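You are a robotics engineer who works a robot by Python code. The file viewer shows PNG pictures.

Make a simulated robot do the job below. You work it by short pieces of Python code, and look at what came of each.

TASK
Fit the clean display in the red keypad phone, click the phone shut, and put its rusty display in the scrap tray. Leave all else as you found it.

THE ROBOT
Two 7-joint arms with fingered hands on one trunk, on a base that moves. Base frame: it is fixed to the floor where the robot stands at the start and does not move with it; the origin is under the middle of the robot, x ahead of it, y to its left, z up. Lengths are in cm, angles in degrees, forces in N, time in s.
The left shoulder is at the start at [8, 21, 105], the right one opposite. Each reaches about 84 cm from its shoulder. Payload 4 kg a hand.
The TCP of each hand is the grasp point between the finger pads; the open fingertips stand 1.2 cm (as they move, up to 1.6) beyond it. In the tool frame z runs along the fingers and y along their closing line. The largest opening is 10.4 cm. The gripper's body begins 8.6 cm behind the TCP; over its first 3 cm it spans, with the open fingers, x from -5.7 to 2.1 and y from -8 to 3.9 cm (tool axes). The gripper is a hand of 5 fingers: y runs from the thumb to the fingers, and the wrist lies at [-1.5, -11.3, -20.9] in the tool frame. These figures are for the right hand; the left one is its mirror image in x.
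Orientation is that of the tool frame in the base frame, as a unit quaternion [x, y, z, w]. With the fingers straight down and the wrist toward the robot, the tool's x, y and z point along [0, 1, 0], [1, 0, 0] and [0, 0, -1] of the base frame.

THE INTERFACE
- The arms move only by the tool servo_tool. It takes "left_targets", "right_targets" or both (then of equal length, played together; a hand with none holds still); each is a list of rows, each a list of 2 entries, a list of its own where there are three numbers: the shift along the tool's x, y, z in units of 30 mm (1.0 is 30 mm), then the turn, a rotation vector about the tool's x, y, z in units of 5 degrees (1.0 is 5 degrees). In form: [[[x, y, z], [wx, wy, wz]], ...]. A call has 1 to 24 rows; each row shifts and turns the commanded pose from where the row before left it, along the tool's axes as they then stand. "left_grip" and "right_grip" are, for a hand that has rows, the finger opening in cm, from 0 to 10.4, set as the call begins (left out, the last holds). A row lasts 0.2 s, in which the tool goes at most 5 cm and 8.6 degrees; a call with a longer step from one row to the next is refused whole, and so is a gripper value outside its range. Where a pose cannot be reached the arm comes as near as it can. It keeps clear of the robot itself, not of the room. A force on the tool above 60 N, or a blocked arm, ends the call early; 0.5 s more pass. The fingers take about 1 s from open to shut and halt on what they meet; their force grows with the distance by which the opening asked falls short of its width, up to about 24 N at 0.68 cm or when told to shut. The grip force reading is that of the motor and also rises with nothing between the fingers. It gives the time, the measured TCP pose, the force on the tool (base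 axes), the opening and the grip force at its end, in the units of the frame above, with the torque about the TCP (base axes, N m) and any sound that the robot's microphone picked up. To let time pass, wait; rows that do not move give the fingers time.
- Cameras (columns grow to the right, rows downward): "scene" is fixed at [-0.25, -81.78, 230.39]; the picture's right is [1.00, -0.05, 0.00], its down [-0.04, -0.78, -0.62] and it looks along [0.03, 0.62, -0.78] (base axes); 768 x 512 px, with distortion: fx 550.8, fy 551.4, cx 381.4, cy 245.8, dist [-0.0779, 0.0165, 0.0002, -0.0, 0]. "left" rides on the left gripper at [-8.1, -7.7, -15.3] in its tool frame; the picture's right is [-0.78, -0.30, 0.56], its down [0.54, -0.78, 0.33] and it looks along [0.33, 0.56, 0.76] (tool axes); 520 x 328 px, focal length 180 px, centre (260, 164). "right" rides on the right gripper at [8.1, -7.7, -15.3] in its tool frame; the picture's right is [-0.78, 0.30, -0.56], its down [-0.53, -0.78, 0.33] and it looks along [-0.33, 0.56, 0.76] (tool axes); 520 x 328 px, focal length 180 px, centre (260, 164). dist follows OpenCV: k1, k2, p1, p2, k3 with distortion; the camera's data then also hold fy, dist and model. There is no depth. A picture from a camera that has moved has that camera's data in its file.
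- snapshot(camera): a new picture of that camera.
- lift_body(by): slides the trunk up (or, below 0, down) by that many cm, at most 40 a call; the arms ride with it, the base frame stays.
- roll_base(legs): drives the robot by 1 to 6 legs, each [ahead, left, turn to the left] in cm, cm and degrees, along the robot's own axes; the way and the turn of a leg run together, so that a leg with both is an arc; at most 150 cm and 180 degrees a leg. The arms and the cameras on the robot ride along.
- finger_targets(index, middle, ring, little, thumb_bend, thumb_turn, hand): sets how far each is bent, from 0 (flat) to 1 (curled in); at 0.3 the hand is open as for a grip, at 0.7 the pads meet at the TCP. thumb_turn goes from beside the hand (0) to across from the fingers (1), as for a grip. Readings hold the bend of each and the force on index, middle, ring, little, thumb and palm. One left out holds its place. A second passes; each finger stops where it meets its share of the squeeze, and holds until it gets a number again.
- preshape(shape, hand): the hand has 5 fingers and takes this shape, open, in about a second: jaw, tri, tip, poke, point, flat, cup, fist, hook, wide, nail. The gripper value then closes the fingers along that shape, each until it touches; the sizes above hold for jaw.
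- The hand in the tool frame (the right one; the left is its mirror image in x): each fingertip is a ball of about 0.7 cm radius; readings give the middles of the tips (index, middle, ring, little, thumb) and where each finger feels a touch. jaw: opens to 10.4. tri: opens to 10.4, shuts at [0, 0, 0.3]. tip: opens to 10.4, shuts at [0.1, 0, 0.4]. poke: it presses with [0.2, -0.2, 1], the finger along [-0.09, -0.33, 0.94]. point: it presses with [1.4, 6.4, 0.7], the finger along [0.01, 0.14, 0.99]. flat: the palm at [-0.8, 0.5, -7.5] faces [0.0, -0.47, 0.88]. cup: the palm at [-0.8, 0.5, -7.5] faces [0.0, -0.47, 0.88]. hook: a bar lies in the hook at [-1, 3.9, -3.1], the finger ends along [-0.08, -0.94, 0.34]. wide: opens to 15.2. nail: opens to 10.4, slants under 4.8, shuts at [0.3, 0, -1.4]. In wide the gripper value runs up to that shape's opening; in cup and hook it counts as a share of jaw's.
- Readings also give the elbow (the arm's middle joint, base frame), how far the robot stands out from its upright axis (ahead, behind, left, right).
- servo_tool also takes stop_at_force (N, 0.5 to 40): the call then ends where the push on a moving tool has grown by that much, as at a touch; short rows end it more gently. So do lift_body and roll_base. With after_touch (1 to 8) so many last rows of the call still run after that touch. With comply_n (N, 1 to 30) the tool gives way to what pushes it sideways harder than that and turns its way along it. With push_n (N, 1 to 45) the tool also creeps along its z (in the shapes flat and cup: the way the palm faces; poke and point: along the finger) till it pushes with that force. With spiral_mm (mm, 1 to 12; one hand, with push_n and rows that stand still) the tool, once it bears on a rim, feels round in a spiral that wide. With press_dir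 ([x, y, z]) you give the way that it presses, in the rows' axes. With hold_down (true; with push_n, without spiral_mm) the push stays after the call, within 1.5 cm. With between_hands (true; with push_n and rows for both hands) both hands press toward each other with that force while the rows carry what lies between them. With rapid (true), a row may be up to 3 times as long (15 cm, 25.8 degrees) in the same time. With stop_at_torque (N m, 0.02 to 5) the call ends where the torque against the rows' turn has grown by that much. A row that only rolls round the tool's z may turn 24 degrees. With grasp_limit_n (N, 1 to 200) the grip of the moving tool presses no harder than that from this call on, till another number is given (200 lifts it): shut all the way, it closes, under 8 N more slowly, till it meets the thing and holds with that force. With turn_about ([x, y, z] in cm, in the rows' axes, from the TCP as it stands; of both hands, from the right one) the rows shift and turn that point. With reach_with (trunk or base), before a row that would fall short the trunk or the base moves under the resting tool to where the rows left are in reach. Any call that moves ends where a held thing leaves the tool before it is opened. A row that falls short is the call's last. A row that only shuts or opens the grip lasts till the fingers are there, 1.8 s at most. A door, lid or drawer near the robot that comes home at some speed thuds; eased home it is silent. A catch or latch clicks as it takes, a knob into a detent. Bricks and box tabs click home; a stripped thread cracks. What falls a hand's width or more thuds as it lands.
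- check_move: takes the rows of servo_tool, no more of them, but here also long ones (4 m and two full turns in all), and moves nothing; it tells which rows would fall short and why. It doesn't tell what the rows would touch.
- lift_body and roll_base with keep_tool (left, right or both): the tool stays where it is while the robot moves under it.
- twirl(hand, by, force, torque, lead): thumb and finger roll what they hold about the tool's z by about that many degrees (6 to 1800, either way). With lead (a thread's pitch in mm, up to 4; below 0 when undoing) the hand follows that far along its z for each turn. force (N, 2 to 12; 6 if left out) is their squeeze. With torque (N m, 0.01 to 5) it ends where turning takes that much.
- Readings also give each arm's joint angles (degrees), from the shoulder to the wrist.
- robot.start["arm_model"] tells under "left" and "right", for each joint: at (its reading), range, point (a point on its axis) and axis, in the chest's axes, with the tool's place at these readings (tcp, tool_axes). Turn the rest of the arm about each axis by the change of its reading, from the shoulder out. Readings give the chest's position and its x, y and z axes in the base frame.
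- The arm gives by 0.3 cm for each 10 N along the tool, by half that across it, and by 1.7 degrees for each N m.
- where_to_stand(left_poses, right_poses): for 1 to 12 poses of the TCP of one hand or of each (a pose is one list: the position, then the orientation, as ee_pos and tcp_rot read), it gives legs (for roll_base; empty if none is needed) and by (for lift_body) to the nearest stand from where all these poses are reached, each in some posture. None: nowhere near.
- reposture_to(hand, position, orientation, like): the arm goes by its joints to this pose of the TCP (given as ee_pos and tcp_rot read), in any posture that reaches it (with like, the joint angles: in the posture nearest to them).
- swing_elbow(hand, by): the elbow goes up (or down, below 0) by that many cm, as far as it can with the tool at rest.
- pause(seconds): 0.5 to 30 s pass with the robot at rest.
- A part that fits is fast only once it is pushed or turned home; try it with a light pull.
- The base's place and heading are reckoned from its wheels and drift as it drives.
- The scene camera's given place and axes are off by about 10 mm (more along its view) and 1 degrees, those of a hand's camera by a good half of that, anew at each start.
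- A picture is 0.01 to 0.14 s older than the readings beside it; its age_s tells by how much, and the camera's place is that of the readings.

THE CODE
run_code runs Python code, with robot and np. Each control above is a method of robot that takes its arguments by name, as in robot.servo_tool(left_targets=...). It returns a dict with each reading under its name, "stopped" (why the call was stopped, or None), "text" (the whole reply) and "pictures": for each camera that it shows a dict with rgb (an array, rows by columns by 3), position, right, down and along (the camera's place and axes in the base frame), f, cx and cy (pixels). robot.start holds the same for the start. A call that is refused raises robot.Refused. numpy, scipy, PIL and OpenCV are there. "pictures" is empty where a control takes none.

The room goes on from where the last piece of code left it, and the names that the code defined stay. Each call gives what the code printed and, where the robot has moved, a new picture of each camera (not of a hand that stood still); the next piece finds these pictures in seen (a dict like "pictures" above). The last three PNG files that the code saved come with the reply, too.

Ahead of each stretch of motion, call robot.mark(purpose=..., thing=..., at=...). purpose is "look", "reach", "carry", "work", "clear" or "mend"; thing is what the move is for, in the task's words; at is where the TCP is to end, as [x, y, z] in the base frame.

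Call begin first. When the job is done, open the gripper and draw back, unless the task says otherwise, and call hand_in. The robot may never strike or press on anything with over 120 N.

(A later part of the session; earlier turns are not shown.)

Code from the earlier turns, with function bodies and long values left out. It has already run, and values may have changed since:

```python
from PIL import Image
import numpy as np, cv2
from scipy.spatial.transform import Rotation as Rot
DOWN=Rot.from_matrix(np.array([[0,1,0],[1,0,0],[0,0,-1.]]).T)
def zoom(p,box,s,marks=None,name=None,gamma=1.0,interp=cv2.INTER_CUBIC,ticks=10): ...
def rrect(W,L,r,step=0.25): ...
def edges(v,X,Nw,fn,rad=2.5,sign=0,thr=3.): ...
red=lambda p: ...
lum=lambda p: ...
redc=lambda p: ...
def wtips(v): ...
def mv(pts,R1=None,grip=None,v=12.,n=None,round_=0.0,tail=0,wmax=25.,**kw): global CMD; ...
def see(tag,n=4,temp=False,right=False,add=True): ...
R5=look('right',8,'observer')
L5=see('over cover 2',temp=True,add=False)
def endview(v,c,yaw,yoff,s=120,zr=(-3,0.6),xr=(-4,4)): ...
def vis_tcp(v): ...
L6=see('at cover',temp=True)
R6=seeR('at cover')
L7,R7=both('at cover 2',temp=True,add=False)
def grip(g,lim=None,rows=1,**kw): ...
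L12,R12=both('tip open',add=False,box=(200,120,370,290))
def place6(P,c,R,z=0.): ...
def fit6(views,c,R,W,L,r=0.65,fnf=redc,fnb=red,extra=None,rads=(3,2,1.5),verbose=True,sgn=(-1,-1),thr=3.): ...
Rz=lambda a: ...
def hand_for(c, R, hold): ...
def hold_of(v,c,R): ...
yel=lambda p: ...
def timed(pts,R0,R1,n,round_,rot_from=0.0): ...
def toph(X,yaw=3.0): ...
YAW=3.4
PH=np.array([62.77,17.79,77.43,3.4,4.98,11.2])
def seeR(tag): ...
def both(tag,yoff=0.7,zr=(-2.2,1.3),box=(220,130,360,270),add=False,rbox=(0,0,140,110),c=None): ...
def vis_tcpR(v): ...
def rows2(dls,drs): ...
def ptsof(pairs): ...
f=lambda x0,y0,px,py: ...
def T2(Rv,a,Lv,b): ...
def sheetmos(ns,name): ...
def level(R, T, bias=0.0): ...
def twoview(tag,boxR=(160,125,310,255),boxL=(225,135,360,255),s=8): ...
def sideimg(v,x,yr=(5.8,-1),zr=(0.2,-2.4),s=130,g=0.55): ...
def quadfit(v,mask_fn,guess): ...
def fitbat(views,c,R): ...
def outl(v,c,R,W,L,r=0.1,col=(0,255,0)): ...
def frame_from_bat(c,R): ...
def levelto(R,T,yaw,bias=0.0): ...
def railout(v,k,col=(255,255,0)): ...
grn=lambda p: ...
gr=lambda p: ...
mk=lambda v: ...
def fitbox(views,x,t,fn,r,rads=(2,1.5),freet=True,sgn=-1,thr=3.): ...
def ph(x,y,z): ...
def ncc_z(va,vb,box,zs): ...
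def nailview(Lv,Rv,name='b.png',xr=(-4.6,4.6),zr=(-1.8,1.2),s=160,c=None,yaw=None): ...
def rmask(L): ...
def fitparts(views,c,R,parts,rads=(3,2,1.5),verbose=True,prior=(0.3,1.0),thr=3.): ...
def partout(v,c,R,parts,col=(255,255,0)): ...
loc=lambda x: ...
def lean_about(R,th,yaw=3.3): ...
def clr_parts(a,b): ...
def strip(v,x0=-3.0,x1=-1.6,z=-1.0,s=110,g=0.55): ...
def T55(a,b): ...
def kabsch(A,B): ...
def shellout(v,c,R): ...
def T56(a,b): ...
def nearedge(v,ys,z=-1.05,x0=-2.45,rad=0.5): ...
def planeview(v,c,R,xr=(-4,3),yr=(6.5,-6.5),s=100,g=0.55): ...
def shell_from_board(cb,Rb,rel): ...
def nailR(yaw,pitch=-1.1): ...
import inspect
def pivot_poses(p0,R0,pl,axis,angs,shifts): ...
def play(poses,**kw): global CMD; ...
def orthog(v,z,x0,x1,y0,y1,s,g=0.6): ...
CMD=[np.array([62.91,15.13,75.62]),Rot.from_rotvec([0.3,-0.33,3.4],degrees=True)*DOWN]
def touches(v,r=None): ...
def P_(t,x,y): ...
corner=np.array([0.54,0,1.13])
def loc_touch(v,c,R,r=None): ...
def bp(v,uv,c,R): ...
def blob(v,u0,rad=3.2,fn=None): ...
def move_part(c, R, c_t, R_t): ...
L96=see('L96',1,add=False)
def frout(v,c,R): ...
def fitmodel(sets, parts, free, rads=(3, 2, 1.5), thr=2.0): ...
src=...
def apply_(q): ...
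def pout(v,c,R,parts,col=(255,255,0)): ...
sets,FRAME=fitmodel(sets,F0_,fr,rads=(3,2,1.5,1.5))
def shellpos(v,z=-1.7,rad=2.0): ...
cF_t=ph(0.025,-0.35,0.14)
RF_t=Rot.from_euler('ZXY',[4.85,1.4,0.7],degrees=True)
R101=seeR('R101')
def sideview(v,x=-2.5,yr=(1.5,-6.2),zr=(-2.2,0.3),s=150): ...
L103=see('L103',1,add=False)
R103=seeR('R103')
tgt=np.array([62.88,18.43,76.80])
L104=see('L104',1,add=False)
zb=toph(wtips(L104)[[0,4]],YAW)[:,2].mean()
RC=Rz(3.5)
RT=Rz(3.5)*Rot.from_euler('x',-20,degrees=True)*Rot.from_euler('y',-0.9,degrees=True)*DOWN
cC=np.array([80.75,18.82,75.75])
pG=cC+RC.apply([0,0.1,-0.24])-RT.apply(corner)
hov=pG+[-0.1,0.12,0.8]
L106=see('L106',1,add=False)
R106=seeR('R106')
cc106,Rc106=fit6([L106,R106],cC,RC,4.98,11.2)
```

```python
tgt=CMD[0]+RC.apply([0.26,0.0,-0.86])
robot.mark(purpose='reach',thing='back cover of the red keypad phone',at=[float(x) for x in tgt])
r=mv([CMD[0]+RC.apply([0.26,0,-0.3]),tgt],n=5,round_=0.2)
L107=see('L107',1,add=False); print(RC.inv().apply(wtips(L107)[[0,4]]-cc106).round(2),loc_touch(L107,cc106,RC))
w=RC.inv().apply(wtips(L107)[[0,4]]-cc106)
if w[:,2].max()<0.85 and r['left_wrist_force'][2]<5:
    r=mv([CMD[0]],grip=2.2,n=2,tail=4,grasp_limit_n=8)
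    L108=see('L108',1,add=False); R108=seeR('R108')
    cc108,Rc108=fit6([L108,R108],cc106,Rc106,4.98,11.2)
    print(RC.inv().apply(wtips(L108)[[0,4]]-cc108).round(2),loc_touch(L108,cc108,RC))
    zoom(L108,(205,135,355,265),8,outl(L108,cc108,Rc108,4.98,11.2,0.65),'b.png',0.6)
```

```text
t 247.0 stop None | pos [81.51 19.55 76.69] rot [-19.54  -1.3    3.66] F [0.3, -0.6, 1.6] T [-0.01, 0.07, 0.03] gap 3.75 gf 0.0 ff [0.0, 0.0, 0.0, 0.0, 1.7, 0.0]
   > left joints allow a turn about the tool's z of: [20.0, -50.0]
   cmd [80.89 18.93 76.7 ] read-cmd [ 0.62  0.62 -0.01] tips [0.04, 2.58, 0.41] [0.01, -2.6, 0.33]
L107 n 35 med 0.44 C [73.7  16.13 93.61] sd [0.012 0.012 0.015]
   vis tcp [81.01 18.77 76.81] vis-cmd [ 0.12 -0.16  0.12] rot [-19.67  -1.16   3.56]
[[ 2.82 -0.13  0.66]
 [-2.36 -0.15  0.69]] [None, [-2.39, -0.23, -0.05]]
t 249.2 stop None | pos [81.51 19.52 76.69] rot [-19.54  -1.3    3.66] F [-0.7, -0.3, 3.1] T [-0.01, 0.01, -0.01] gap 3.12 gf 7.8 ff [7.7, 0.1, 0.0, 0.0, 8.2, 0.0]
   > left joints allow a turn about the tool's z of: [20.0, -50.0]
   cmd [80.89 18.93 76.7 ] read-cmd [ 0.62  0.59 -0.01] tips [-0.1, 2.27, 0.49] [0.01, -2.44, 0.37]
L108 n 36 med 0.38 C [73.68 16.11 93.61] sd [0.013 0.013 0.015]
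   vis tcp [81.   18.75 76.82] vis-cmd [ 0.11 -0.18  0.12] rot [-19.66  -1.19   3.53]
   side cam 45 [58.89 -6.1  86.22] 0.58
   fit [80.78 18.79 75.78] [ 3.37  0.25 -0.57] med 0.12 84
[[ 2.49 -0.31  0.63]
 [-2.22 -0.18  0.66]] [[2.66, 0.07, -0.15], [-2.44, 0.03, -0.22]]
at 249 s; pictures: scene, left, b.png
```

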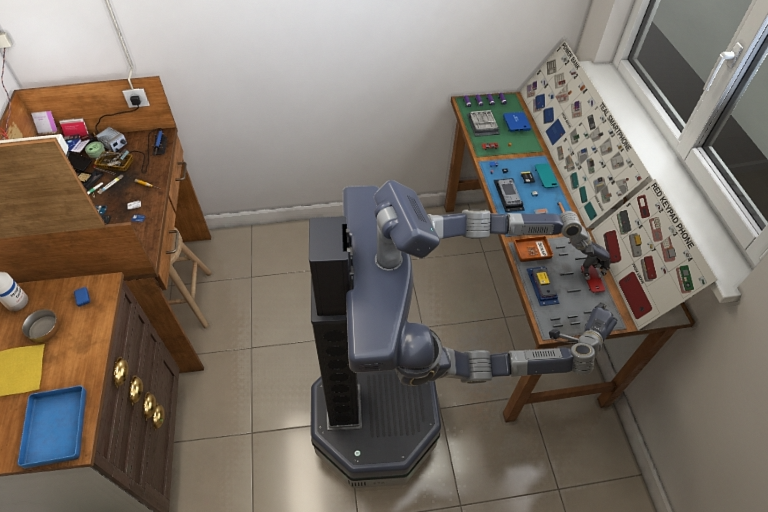

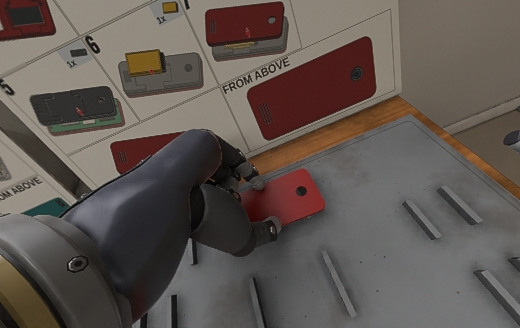

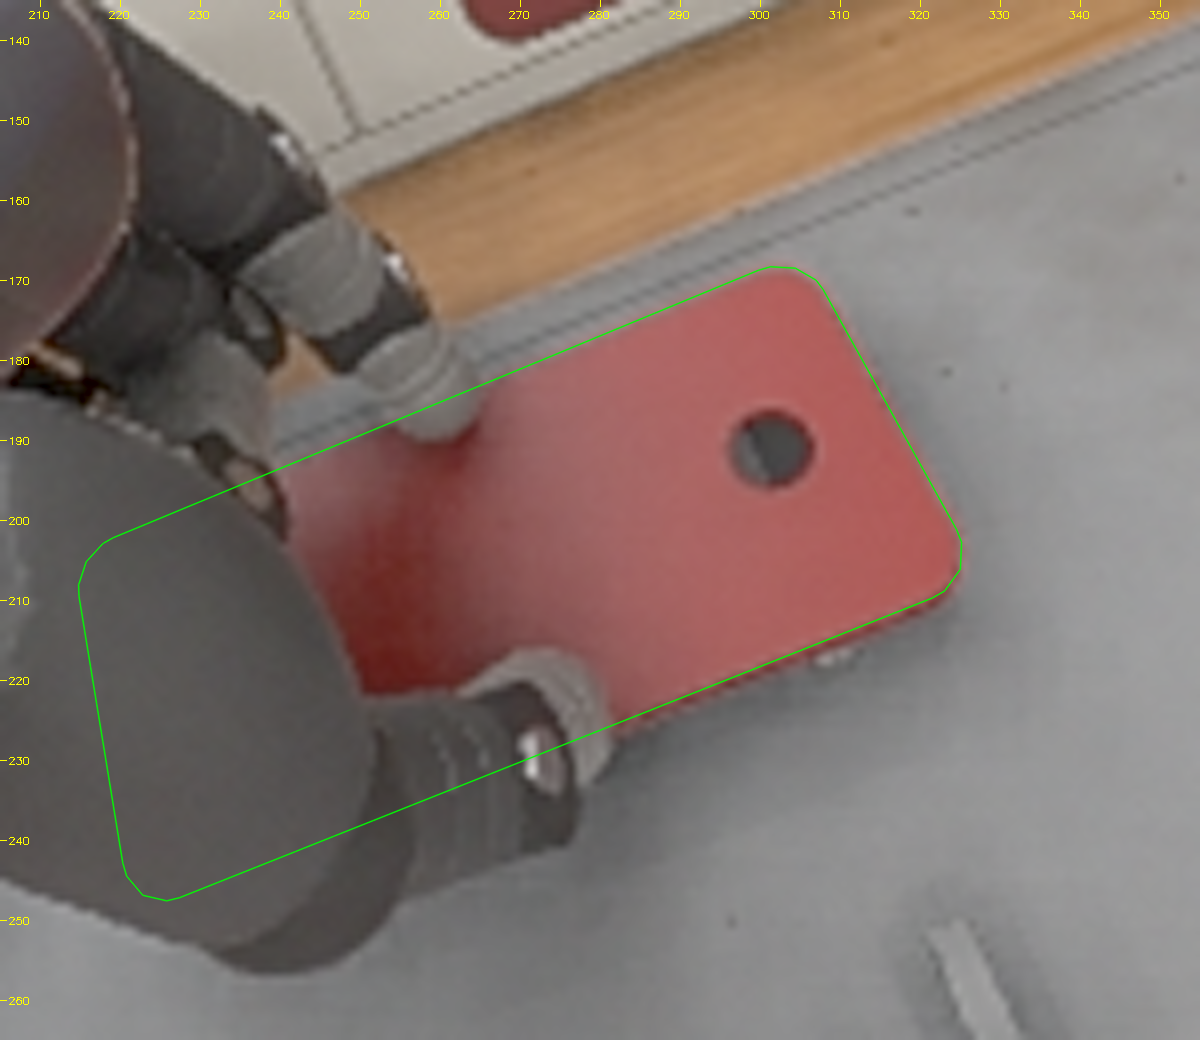

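```python
HC=hold_of(L108,cc108,Rc108)
cCs=ph(-0.01,-0.07,0.0); RCs=Rz(3.5)
pS,RT=hand_for(cCs,RCs,HC); pS=pS-[0.07,-0.05,0.05]; RT=Rz(0.1)*CMD[1]; print(pS.round(2))
hov=pS+[0,0,1.2]
robot.mark(purpose='carry',thing='back cover of the red keypad phone',at=[float(x) for x in pS])
poses=timed([CMD[0],CMD[0]+[0,0,4.3],hov+[0.3,0,1.6],hov],CMD[1],RT,17,1.8,(0.15,0.85))
r=play(poses); print(r.get('left_touch'),r['left_fingertips'][0],r['left_fingertips'][4])
L109=see('L109',1,add=False); R109=seeR('R109')
p,Rt=vis_tcp(L109); cg,Rg=p+Rt.apply(HC[0]),Rt*HC[1]
for t0 in (0,3,6):
    cc109,Rc109=fit6([L109,R109],cg,Rg*Rot.from_euler('x',t0,degrees=True),4.98,11.2,rads=(4,3,2,1.5)); print(toph(cc109,YAW))
zoom(R109,(0,0,150,140),8,outl(R109,cc109,Rc109,4.98,11.2,0.65),'a.png',0.6); zoom(L109,(205,135,355,265),8,outl(L109,cc109,Rc109,4.98,11.2,0.65),'b.png',0.6)
```

```text
[62.92 17.73 78.41]
t 253.1 stop None | pos [63.54 18.23 79.75] rot [-19.62  -1.55   3.83] F [0.1, -0.5, -0.1] T [0.01, 0.0, -0.01] gap 2.99 gf 3.1 ff [3.4, 0.0, 0.0, 0.0, 3.5, 0.1]
   > left joints allow a turn about the tool's z of: [130.0, -140.0]
   cmd [62.92 17.73 79.61] read-cmd [0.62 0.5  0.14]
[[0.51, 2.4, 1.11], None, None, None, [0.62, -2.58, 1.06]] [-0.1, 2.27, 0.49] [0.05, -2.38, 0.21]
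L109 n 75 med 0.38 C [55.75 15.08 96.47] sd [0.007 0.007 0.012]
   vis tcp [63.06 17.74 79.68] vis-cmd [0.14 0.   0.07] rot [-19.72  -1.25   3.81]
   side cam 57 [58.9  -6.07 86.24] 0.51
   fit [62.97 17.77 78.39] [ 1.37  2.13 -1.41] med 0.16 66
[ 0.2  -0.03  0.96]
   fit [62.8  17.75 78.78] [ 3.14  6.13 -0.25] med 0.13 62
[ 0.02 -0.04  1.35]
   fit [62.75 17.72 78.95] [3.72 7.86 0.35] med 0.11 69
[-0.02 -0.07  1.52]
at 253 s; pictures: scene, left, a.png, b.png
```

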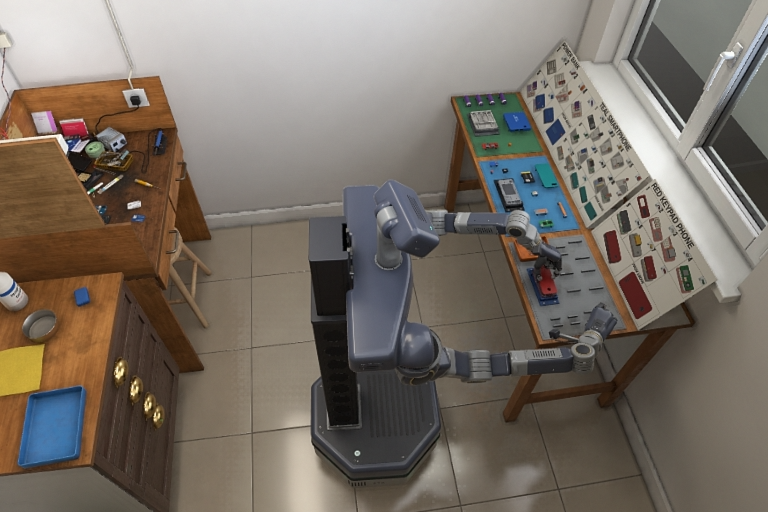

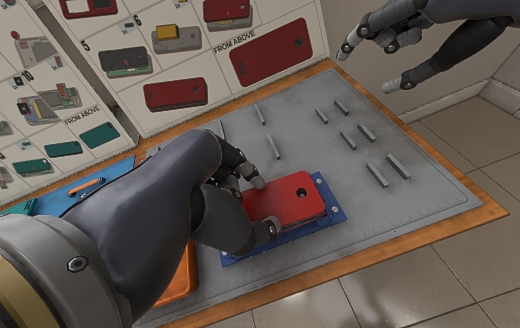

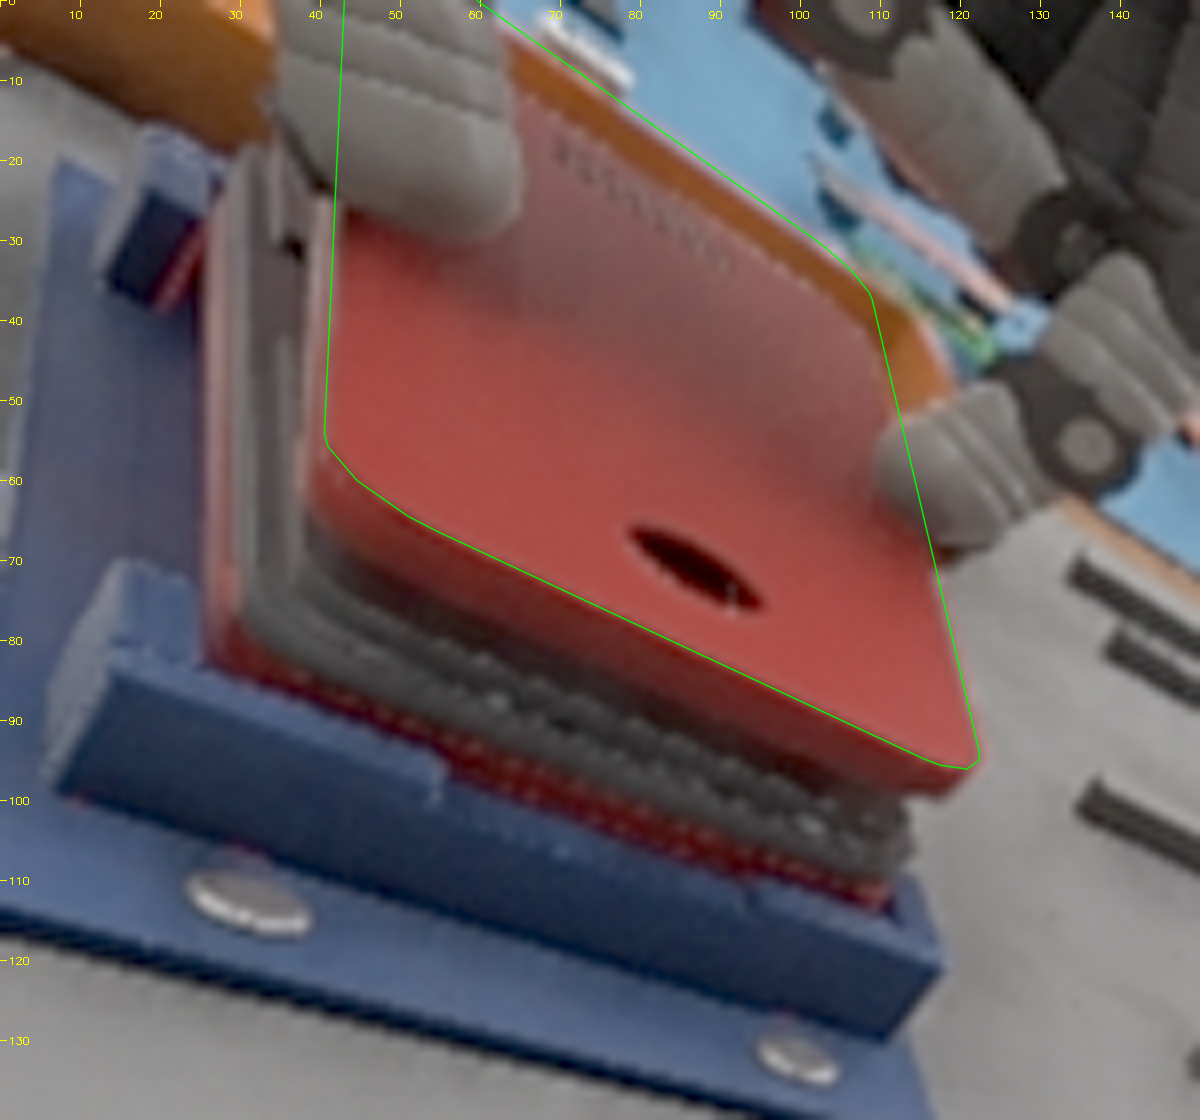

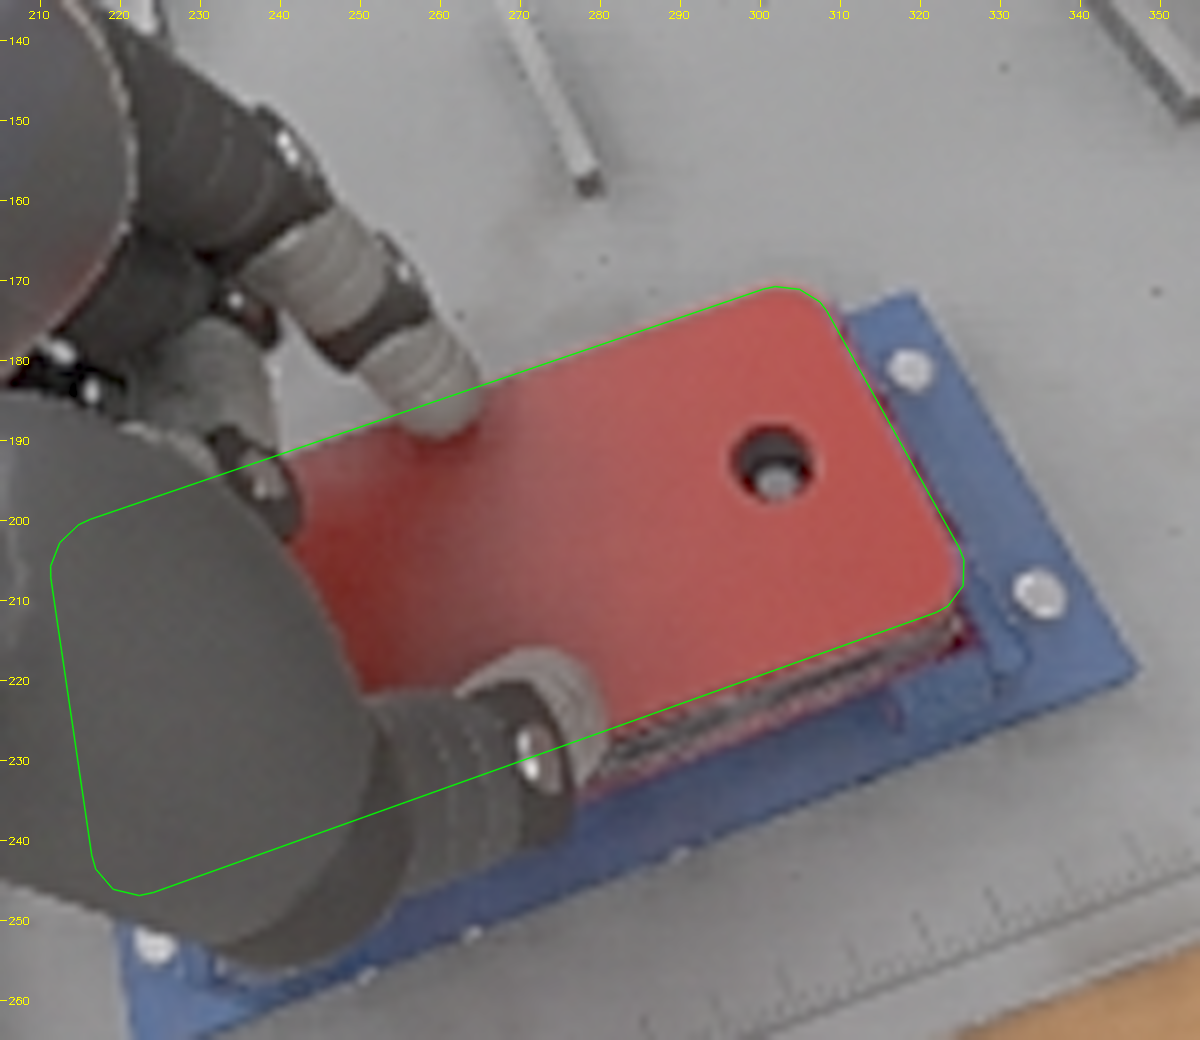

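```python
exec(src.replace("if tie: P[1][:5]=P[0][:5]","if tie: P[1][:5]=P[0][:5]; P[2][:5]=P[0][:5]"))
z0_=np.zeros(3)
COVER=[(z0_,4.98,11.2,0.65,0,red,-1,lambda P,N:((N[:,0]<-0.1)|(N[:,1]<-0.3))&(P[:,1]<-1.2)),
       (z0_,4.98,11.2,0.65,0,redc,-1,lambda P,N:(N[:,0]>0.5)&((P[:,1]<-1.8)|((P[:,1]>1.0)&(P[:,1]<2.0)))),
       (z0_,4.98,11.2,0.65,0,yel,1,lambda P,N:(N[:,1]>0.9)&(P[:,0]>-0.6)),
       (np.array([0.1,-3.9,0]),1.1,1.1,0.54,0,red,1)]
sets=[[[L5,R5],ph(0,0,0),Rz(3.4)],[[L12,R12],ph(0,0,0),Rz(3.4)],[[L109,R109],ph(0.1,-0.04,1.17),Rot.from_euler('ZXY',[2.4,4.2,-0.8],degrees=True)]]
sets,COVER=fitmodel(sets,COVER,[(3,'x'),(3,'y'),(3,'D')],rads=(3,2,1.5,1.5))
for p in COVER: print(np.round(p[0],2),np.round(p[1:5],2))
ims=[]
for vs,c,R in (sets[0],sets[2]): ims.append(np.hstack([zoom(vs[0],(230,140,345,240),8,pout(vs[0],c,R,COVER),None,0.6),zoom(vs[1],(15,5,130,105),8,pout(vs[1],c,R,COVER),None,0.6)]))
Image.fromarray(np.vstack(ims)).save('a.png')
for v,n in ((L5,'L5'),(L12,'L12'),(L103,'L103'),(L104,'L104'),(L109,'L109'),(R5,'R5'),(R12,'R12'),(R103,'R103'),(R106,'R106'),(R109,'R109')):
    try: print(n,*shellpos(v))
    except Exception as e: print(n,'ERR',e)
```

```text
over cover 2 [ 0.06 -0.04 -0.05] [ 3.37 -0.8  -4.24]
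   tip open [-0.07 -0.04 -0.18] [ 5.62 -2.57 -1.73]
   L109 [ 0.11 -0.05  1.23] [ 2.46  4.87 -0.82]
   med 0.12 592
[0. 0. 0.] [ 4.98 11.2   0.65  0.  ]
[0. 0. 0.] [ 4.98 11.2   0.65  0.  ]
[0. 0. 0.] [ 4.98 11.2   0.65  0.  ]
[-0.02 -3.97  0.  ] [0.98 0.98 0.48 0.  ]
L5 16 -4.0 -0.2 x(-4) -2.483 x(0) -2.462 yaw 3.1
L12 11 -4.0 -1.5 x(-4) -2.412 x(0) -2.426 yaw 3.6
L103 16 -4.0 -0.2 x(-4) -2.409 x(0) -2.419 yaw 3.54
L104 15 -4.0 -0.5 x(-4) -2.467 x(0) -2.442 yaw 3.04
L109 12 -4.0 -1.3 x(-4) -2.486 x(0) -2.493 yaw 3.5
R5 30 -3.9 3.4 x(-4) -2.409 x(0) -2.428 yaw 3.67
R12 17 -3.9 3.7 x(-4) -2.424 x(0) -2.412 yaw 3.23
R103 2 -3.9 -3.6 x(-4) -2.42 x(0) -2.337 yaw 2.22
R106 20 -3.9 3.4 x(-4) -2.405 x(0) -2.431 yaw 3.77
R109 26 -3.9 3.3 x(-4) -2.398 x(0) -2.428 yaw 3.83
at 253 s; pictures: a.png
```

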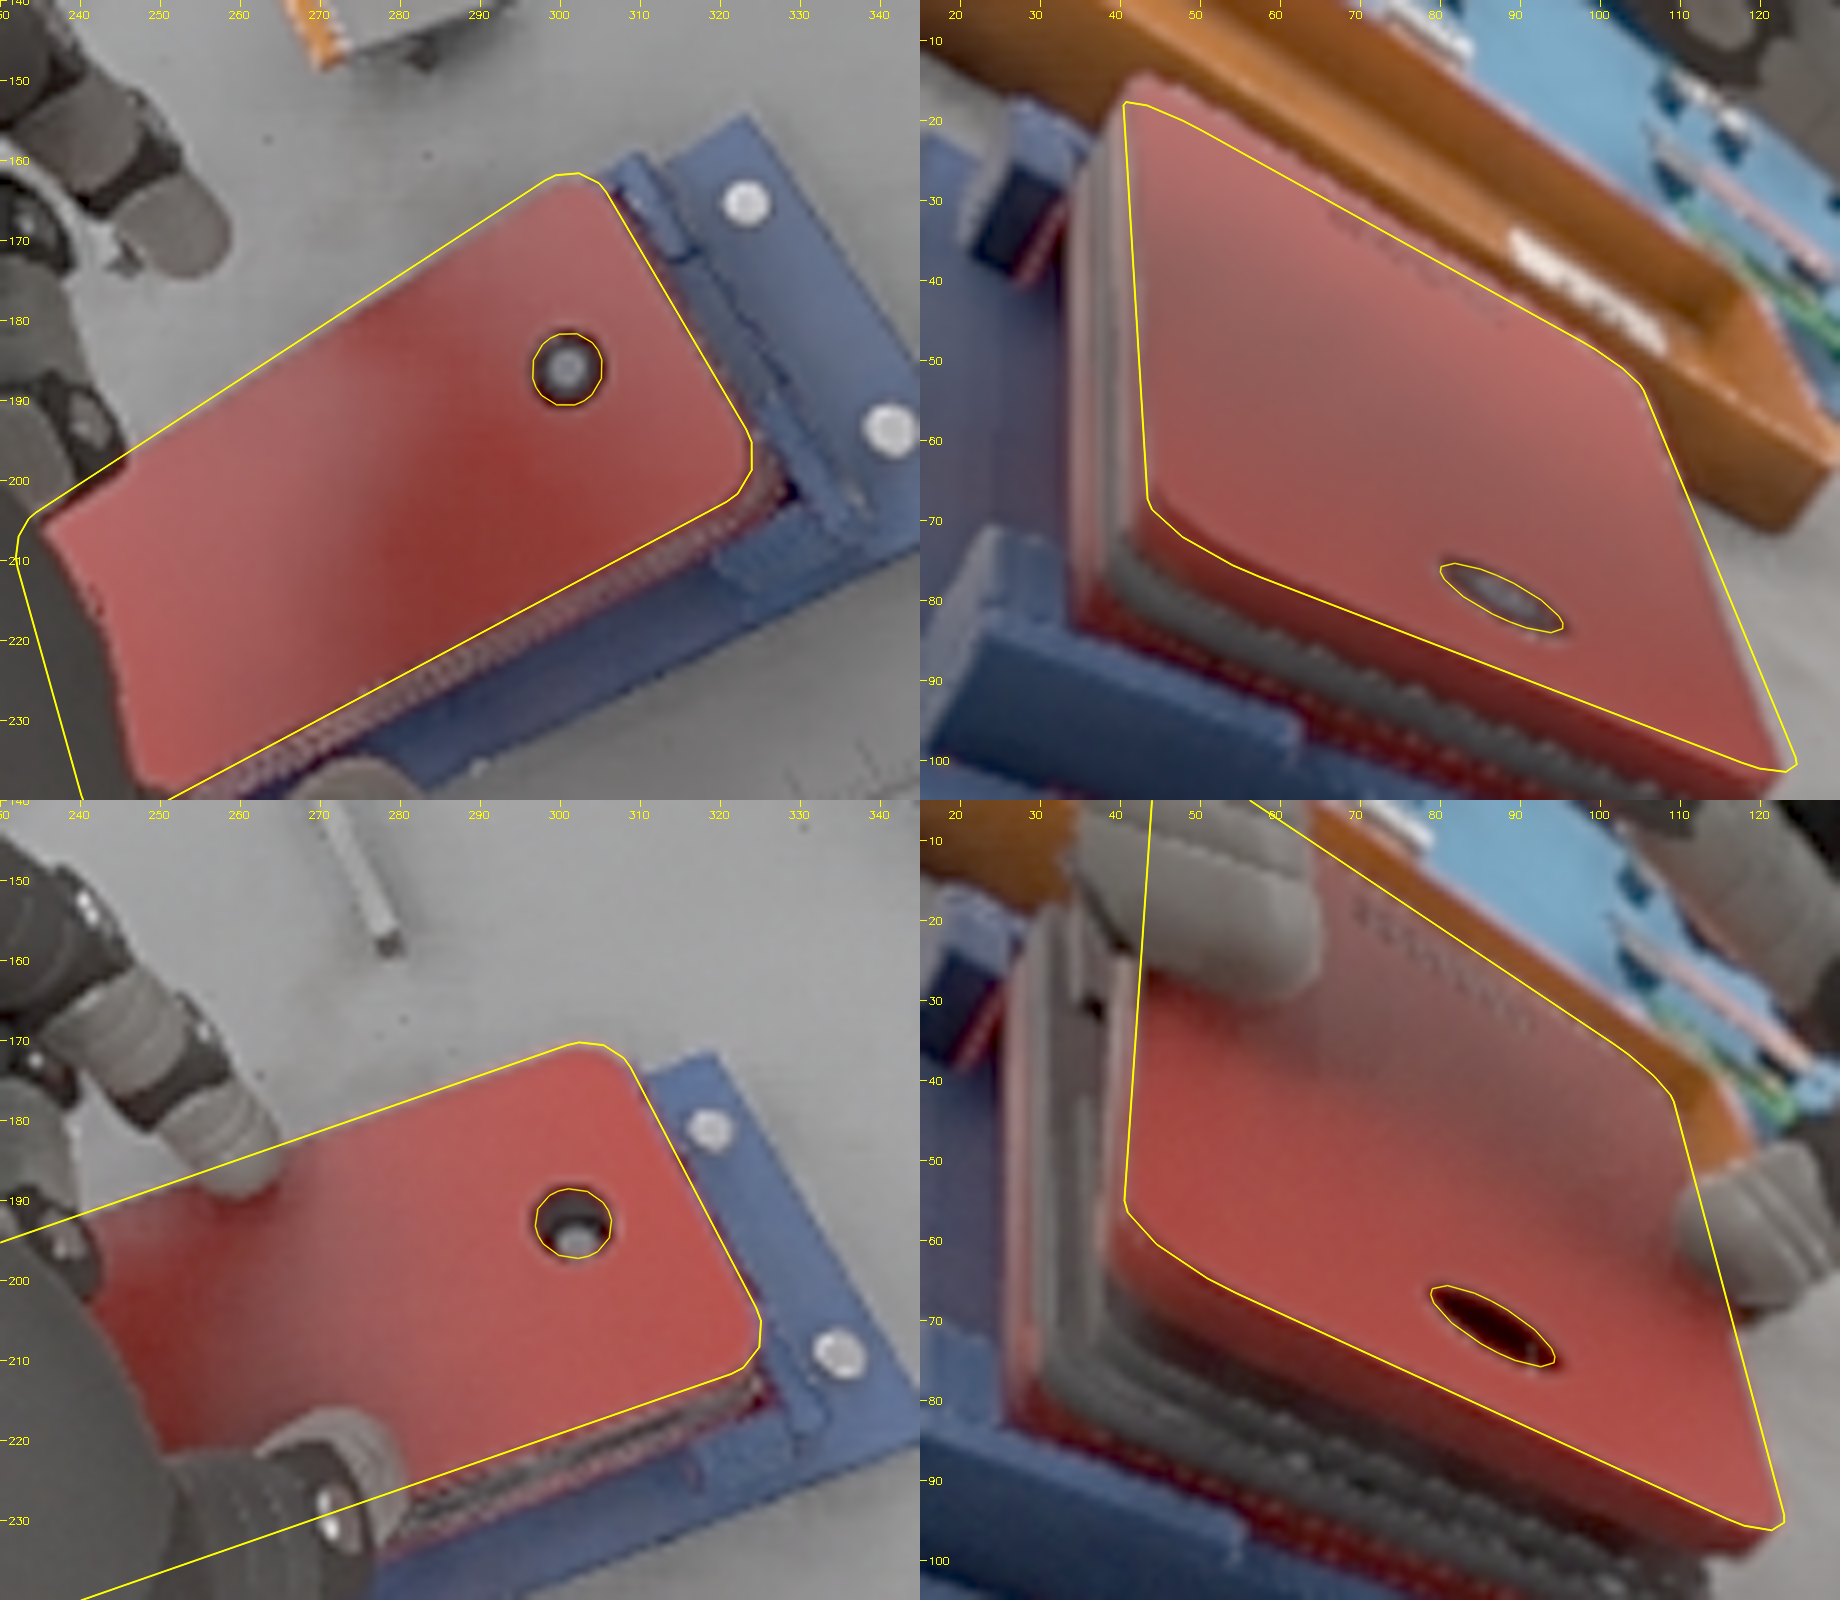

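```python
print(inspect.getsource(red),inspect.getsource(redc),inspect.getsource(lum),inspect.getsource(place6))
def dbg(v,c,R,parts,rad=2.5,thr=2.):
    M=[]
    for p in parts:
        P,N=rrect(p[1],p[2],p[3]); Pl=np.c_[P+p[0][:2],np.full(len(P),p[0][2])]
        e,n,ok=edges(v,c+R.apply(Pl),place6(N,np.zeros(3),R),p[5],rad,p[6],thr); m=p[7](Pl,N) if len(p)>7 else np.ones(len(P),bool); print(int((ok&m).sum()),'/',int(m.sum()),end='  ')
        M+=[('c',x,0.25,(0,255,0)) for x in e[ok&m]]
    print(); return M
a=zoom(R5,(15,5,130,105),8,dbg(R5,ph(0,0,0),Rz(3.4),COVER),None,0.6); b=zoom(R109,(15,5,130,105),8,dbg(R109,*sets[2][1:],COVER),None,0.6)
c=zoom(L5,(230,140,345,240),8,dbg(L5,ph(0,0,0),Rz(3.4),COVER),None,0.6); d=zoom(L109,(230,140,345,240),8,dbg(L109,*sets[2][1:],COVER),None,0.6)
Image.fromarray(np.vstack([np.hstack([c,a]),np.hstack([d,b])])).save('a.png')
```

```text
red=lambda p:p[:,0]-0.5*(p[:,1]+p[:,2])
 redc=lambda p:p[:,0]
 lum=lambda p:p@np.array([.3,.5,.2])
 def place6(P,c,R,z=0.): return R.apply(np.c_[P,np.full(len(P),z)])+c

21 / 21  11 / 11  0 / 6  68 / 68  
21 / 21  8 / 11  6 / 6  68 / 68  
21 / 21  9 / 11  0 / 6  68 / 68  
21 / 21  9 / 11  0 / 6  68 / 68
at 253 s; pictures: a.png
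```

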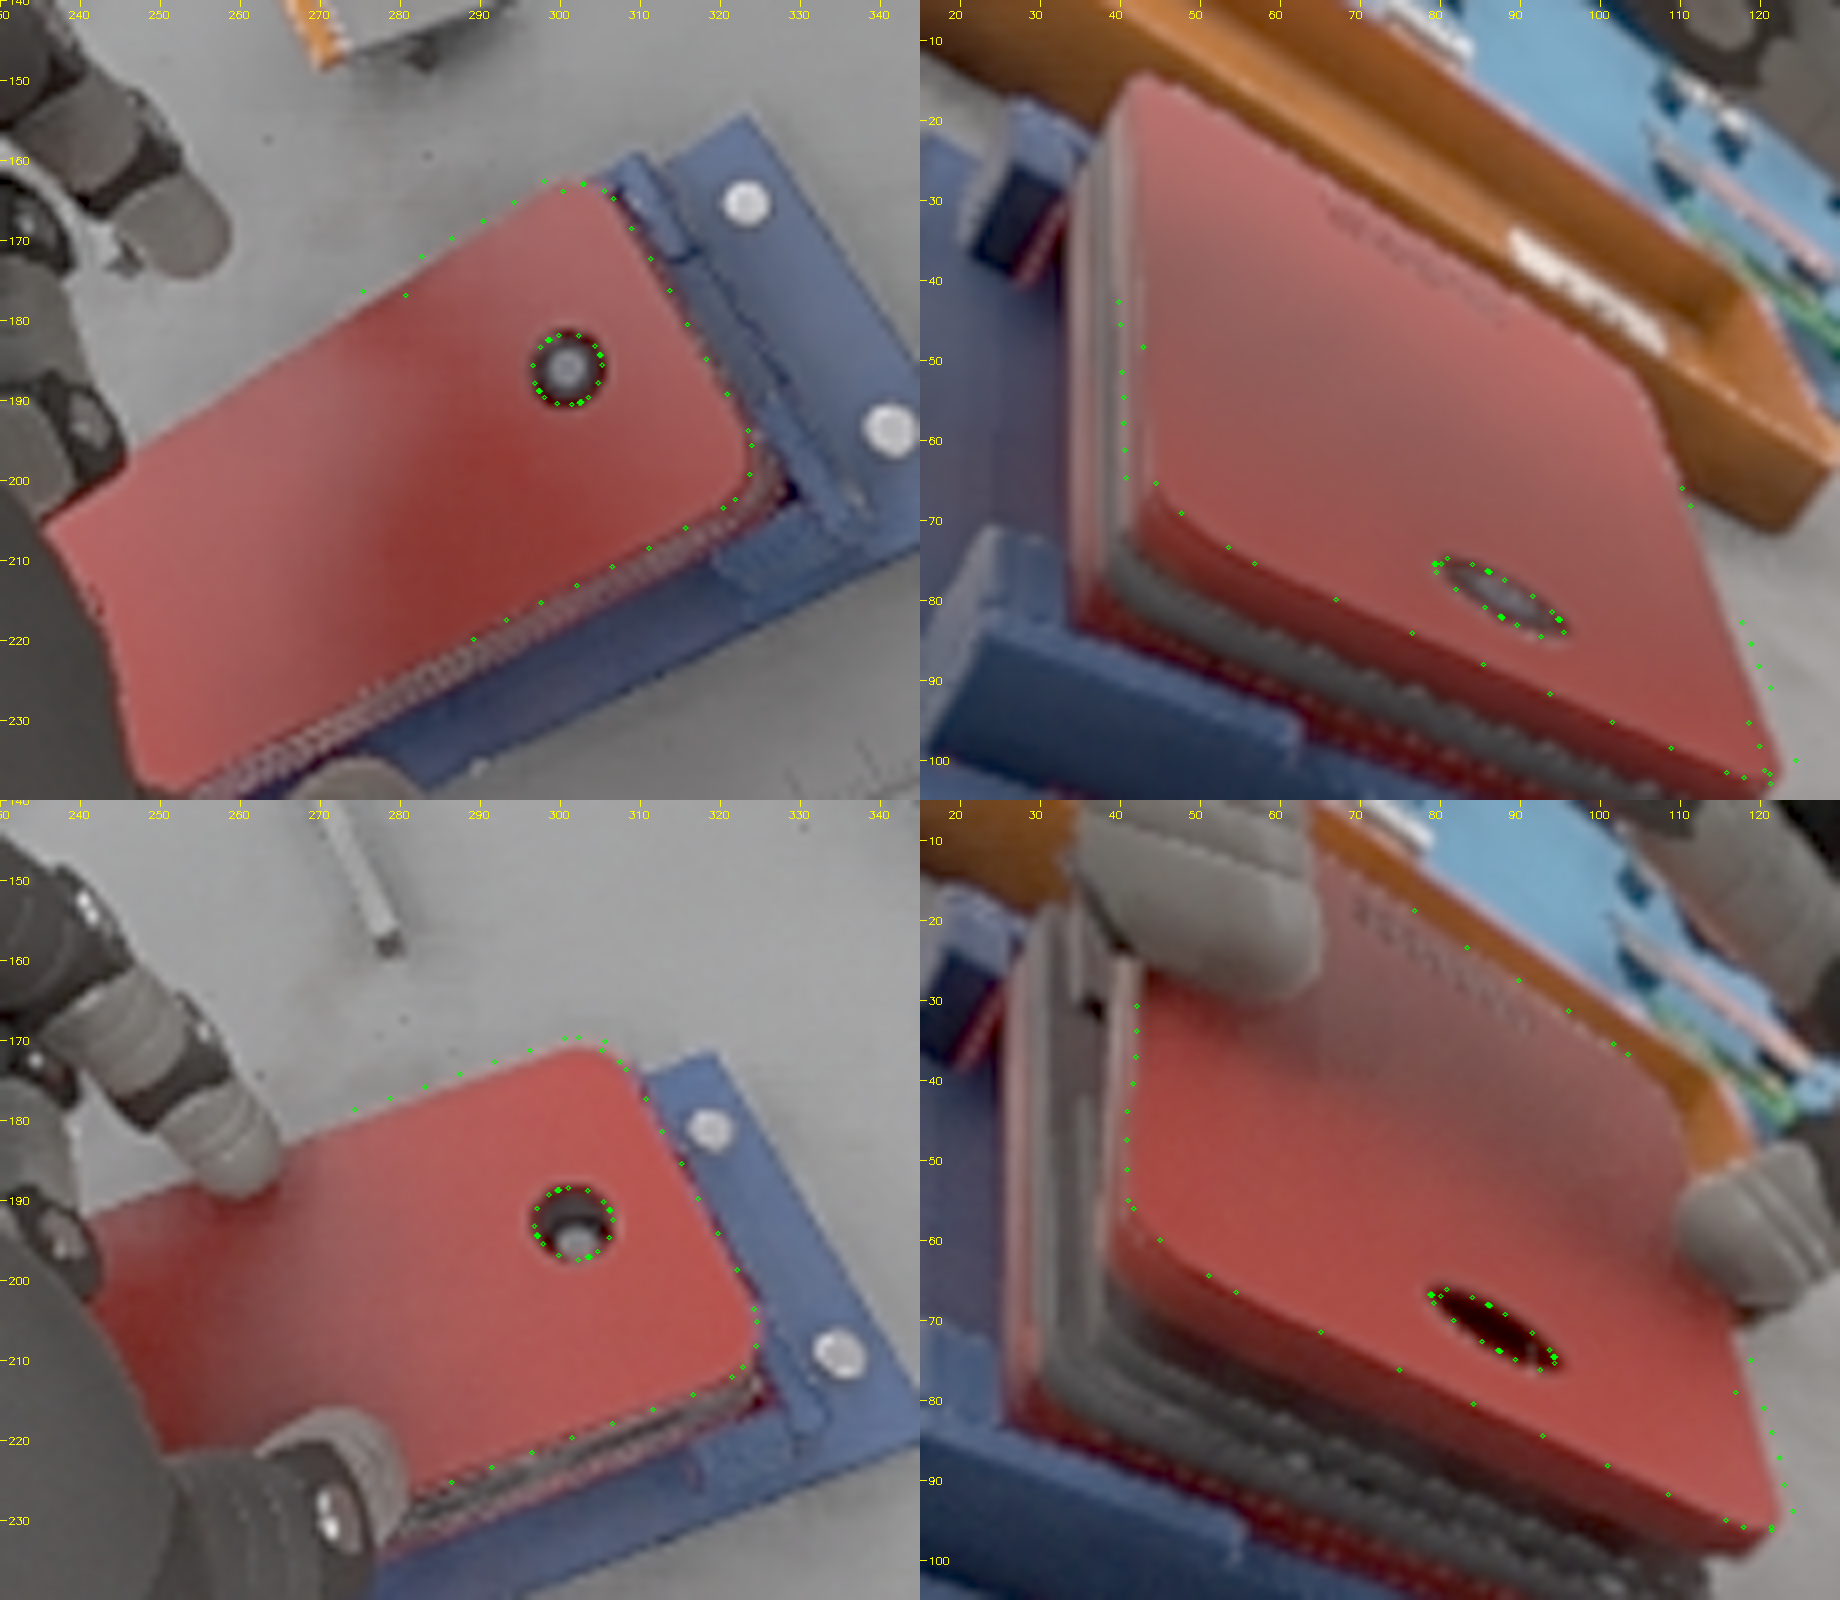

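```python
blu=lambda p:p[:,2]
COVER=[(z0_,4.98,11.2,0.65,0,red,-1,lambda P,N:((N[:,0]<-0.1)|(N[:,1]<-0.3))&(P[:,1]<-1.2)),
       (z0_,4.98,11.2,0.65,0,red,-1,lambda P,N:(N[:,0]>0.5)&((P[:,1]<-1.8))),
       (z0_,4.98,11.2,0.65,0,blu,-1,lambda P,N:(N[:,1]>0.9)&(P[:,0]>-0.6)),
       (np.array([0.0,-3.95,0]),1.05,1.05,0.52,0,red,1)]
def noocc(v):
    w=dict(v); w.pop('occ',None); return w
sets=[[[L5,noocc(R5)],ph(0,0,0),Rz(3.4)],[[L6,noocc(R6)],ph(0,0,0),Rz(3.4)],[[L12,noocc(R12)],ph(0,0,0),Rz(3.4)],[[L109,R109],ph(0.1,-0.04,1.2),Rot.from_euler('ZXY',[2.4,4.6,-0.5],degrees=True)]]
sets,COVER=fitmodel(sets,COVER,[(0,'W'),(3,'x'),(3,'y'),(3,'D')],rads=(2.5,2,1.5,1.5))
for p in COVER: print(np.round(p[0],2),np.round(p[1:5],2))
a=zoom(R5,(15,5,130,105),8,dbg(noocc(R5),*sets[0][1:],COVER,1.5)+pout(R5,*sets[0][1:],COVER),None,0.6); b=zoom(R109,(15,5,130,105),8,dbg(R109,*sets[3][1:],COVER,1.5)+pout(R109,*sets[3][1:],COVER),None,0.6)
c=zoom(L5,(230,140,345,240),8,pout(L5,*sets[0][1:],COVER),None,0.6); d=zoom(L109,(230,140,345,240),8,pout(L109,*sets[3][1:],COVER),None,0.6)
Image.fromarray(np.vstack([np.hstack([c,a]),np.hstack([d,b])])).save('a.png')
```

```text
over cover 2 [-0.   -0.04  0.04] [3.41 0.41 0.04]
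   at cover [-0.02 -0.04  0.03] [3.56 0.37 0.04]
   tip open [-0.03 -0.03  0.02] [ 4.02  0.31 -0.3 ]
   L109 [ 0.03 -0.04  1.23] [ 2.72  4.92 -0.42]
   med 0.13 803
[0. 0. 0.] [ 5.05 11.2   0.65  0.  ]
[0. 0. 0.] [ 5.05 11.2   0.65  0.  ]
[0. 0. 0.] [ 5.05 11.2   0.65  0.  ]
[ 0.05 -3.98  0.  ] [0.99 0.99 0.49 0.  ]
13 / 21  9 / 9  6 / 6  68 / 68  
13 / 21  9 / 9  6 / 6  68 / 68
at 253 s; pictures: a.png
```

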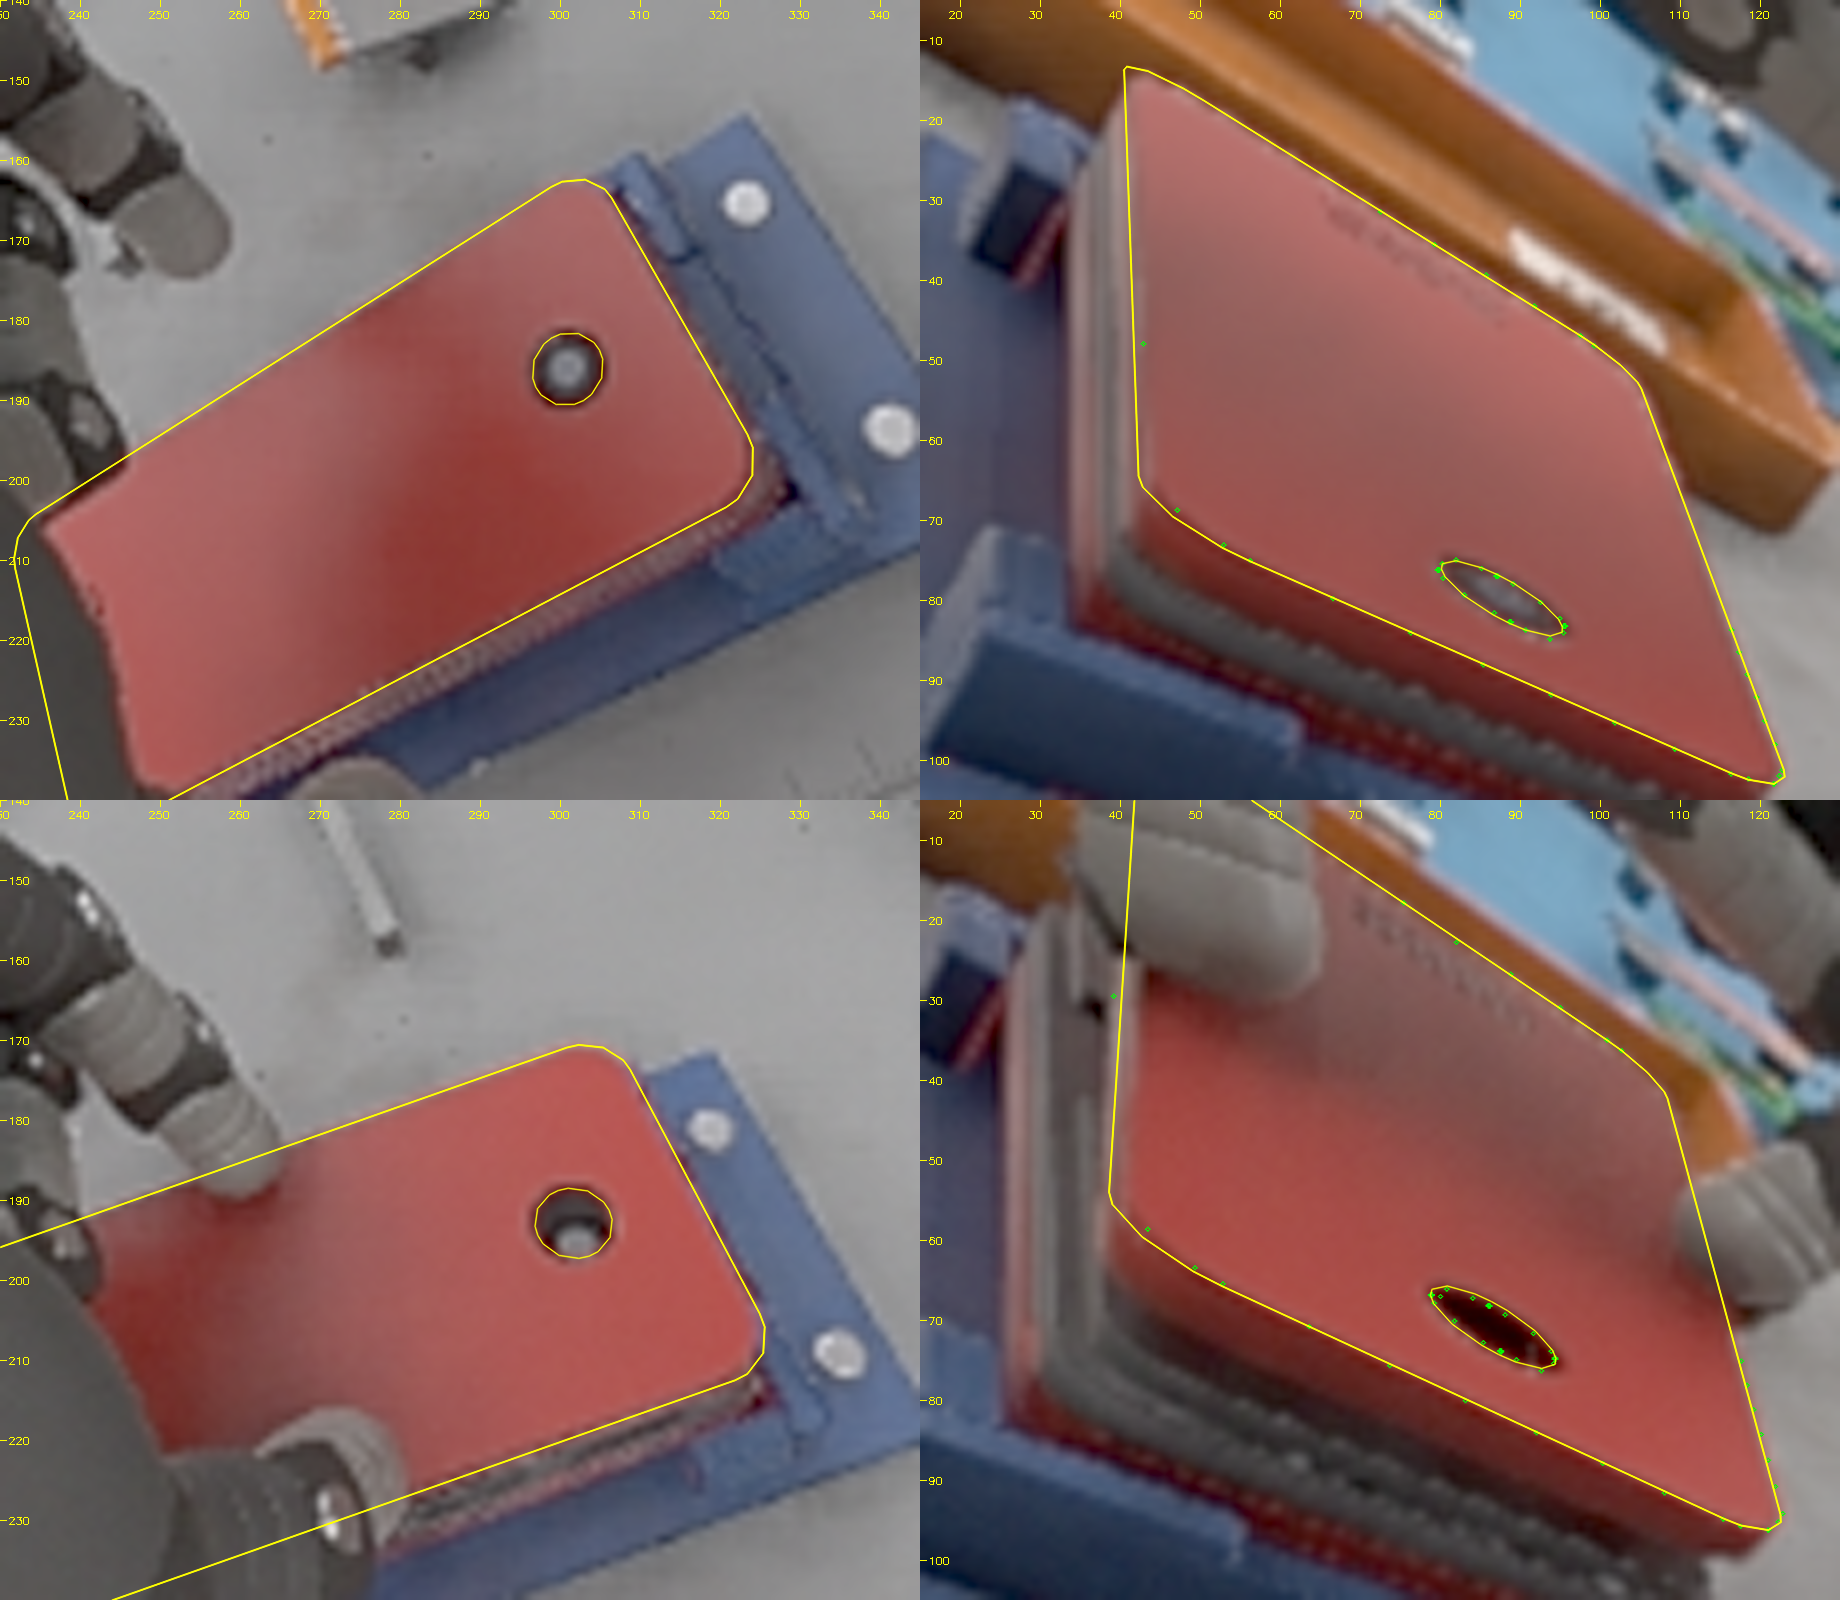

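```python
cC_t=ph(-0.005,-0.04,0.035); RC_t=Rot.from_euler('ZXY',[3.6,0.39,0.04],degrees=True)
tgt,RT=move_part(sets[3][1],sets[3][2],cC_t+[0,0,0.38],RC_t)
robot.mark(purpose='carry',thing='back cover of the red keypad phone',at=[float(x) for x in tgt-[0,0,0.38]])
r=mv([tgt],RT,n=5); print(r.get('left_touch'))
L110=see('L110',1,add=False); R110=seeR('R110')
s_,_=fitmodel([[[L110,R110],cC_t+[0,0,0.4],RC_t]],COVER,[],rads=(2.5,2,1.5,1.5)); cc110,Rc110=s_[0][1:]
zoom(R110,(0,0,150,140),8,pout(R110,cc110,Rc110,COVER),'a.png',0.6); zoom(L110,(225,135,355,255),9,pout(L110,cc110,Rc110,COVER),'b.png',0.6)
```

```text
t 254.3 stop None | pos [63.54 18.41 78.91] rot [-23.85  -0.98   4.74] F [-0.4, 0.5, 0.6] T [0.0, -0.01, 0.01] gap 2.99 gf 3.4 ff [3.2, 0.0, 0.1, 0.0, 3.5, 0.1]
   > left joints allow a turn about the tool's z of: [130.0, -140.0]
   cmd [62.89 17.81 78.79] read-cmd [0.65 0.6  0.12] tips [-0.1, 2.27, 0.49] [0.05, -2.38, 0.21]
[[0.47, 2.36, 1.07], None, None, None, [0.56, -2.59, 1.08]]
L110 n 67 med 0.48 C [55.86 16.26 95.86] sd [0.008 0.008 0.013]
   vis tcp [62.98 17.76 78.85] vis-cmd [ 0.09 -0.05  0.05] rot [-23.95  -0.72   4.72]
   side cam 57 [58.9  -6.07 86.23] 0.51
   L110 [ 0.04 -0.1   0.32] [ 2.18 -0.2  -0.13]
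   med 0.11 197
at 254 s; pictures: scene, left, a.png, b.png
```

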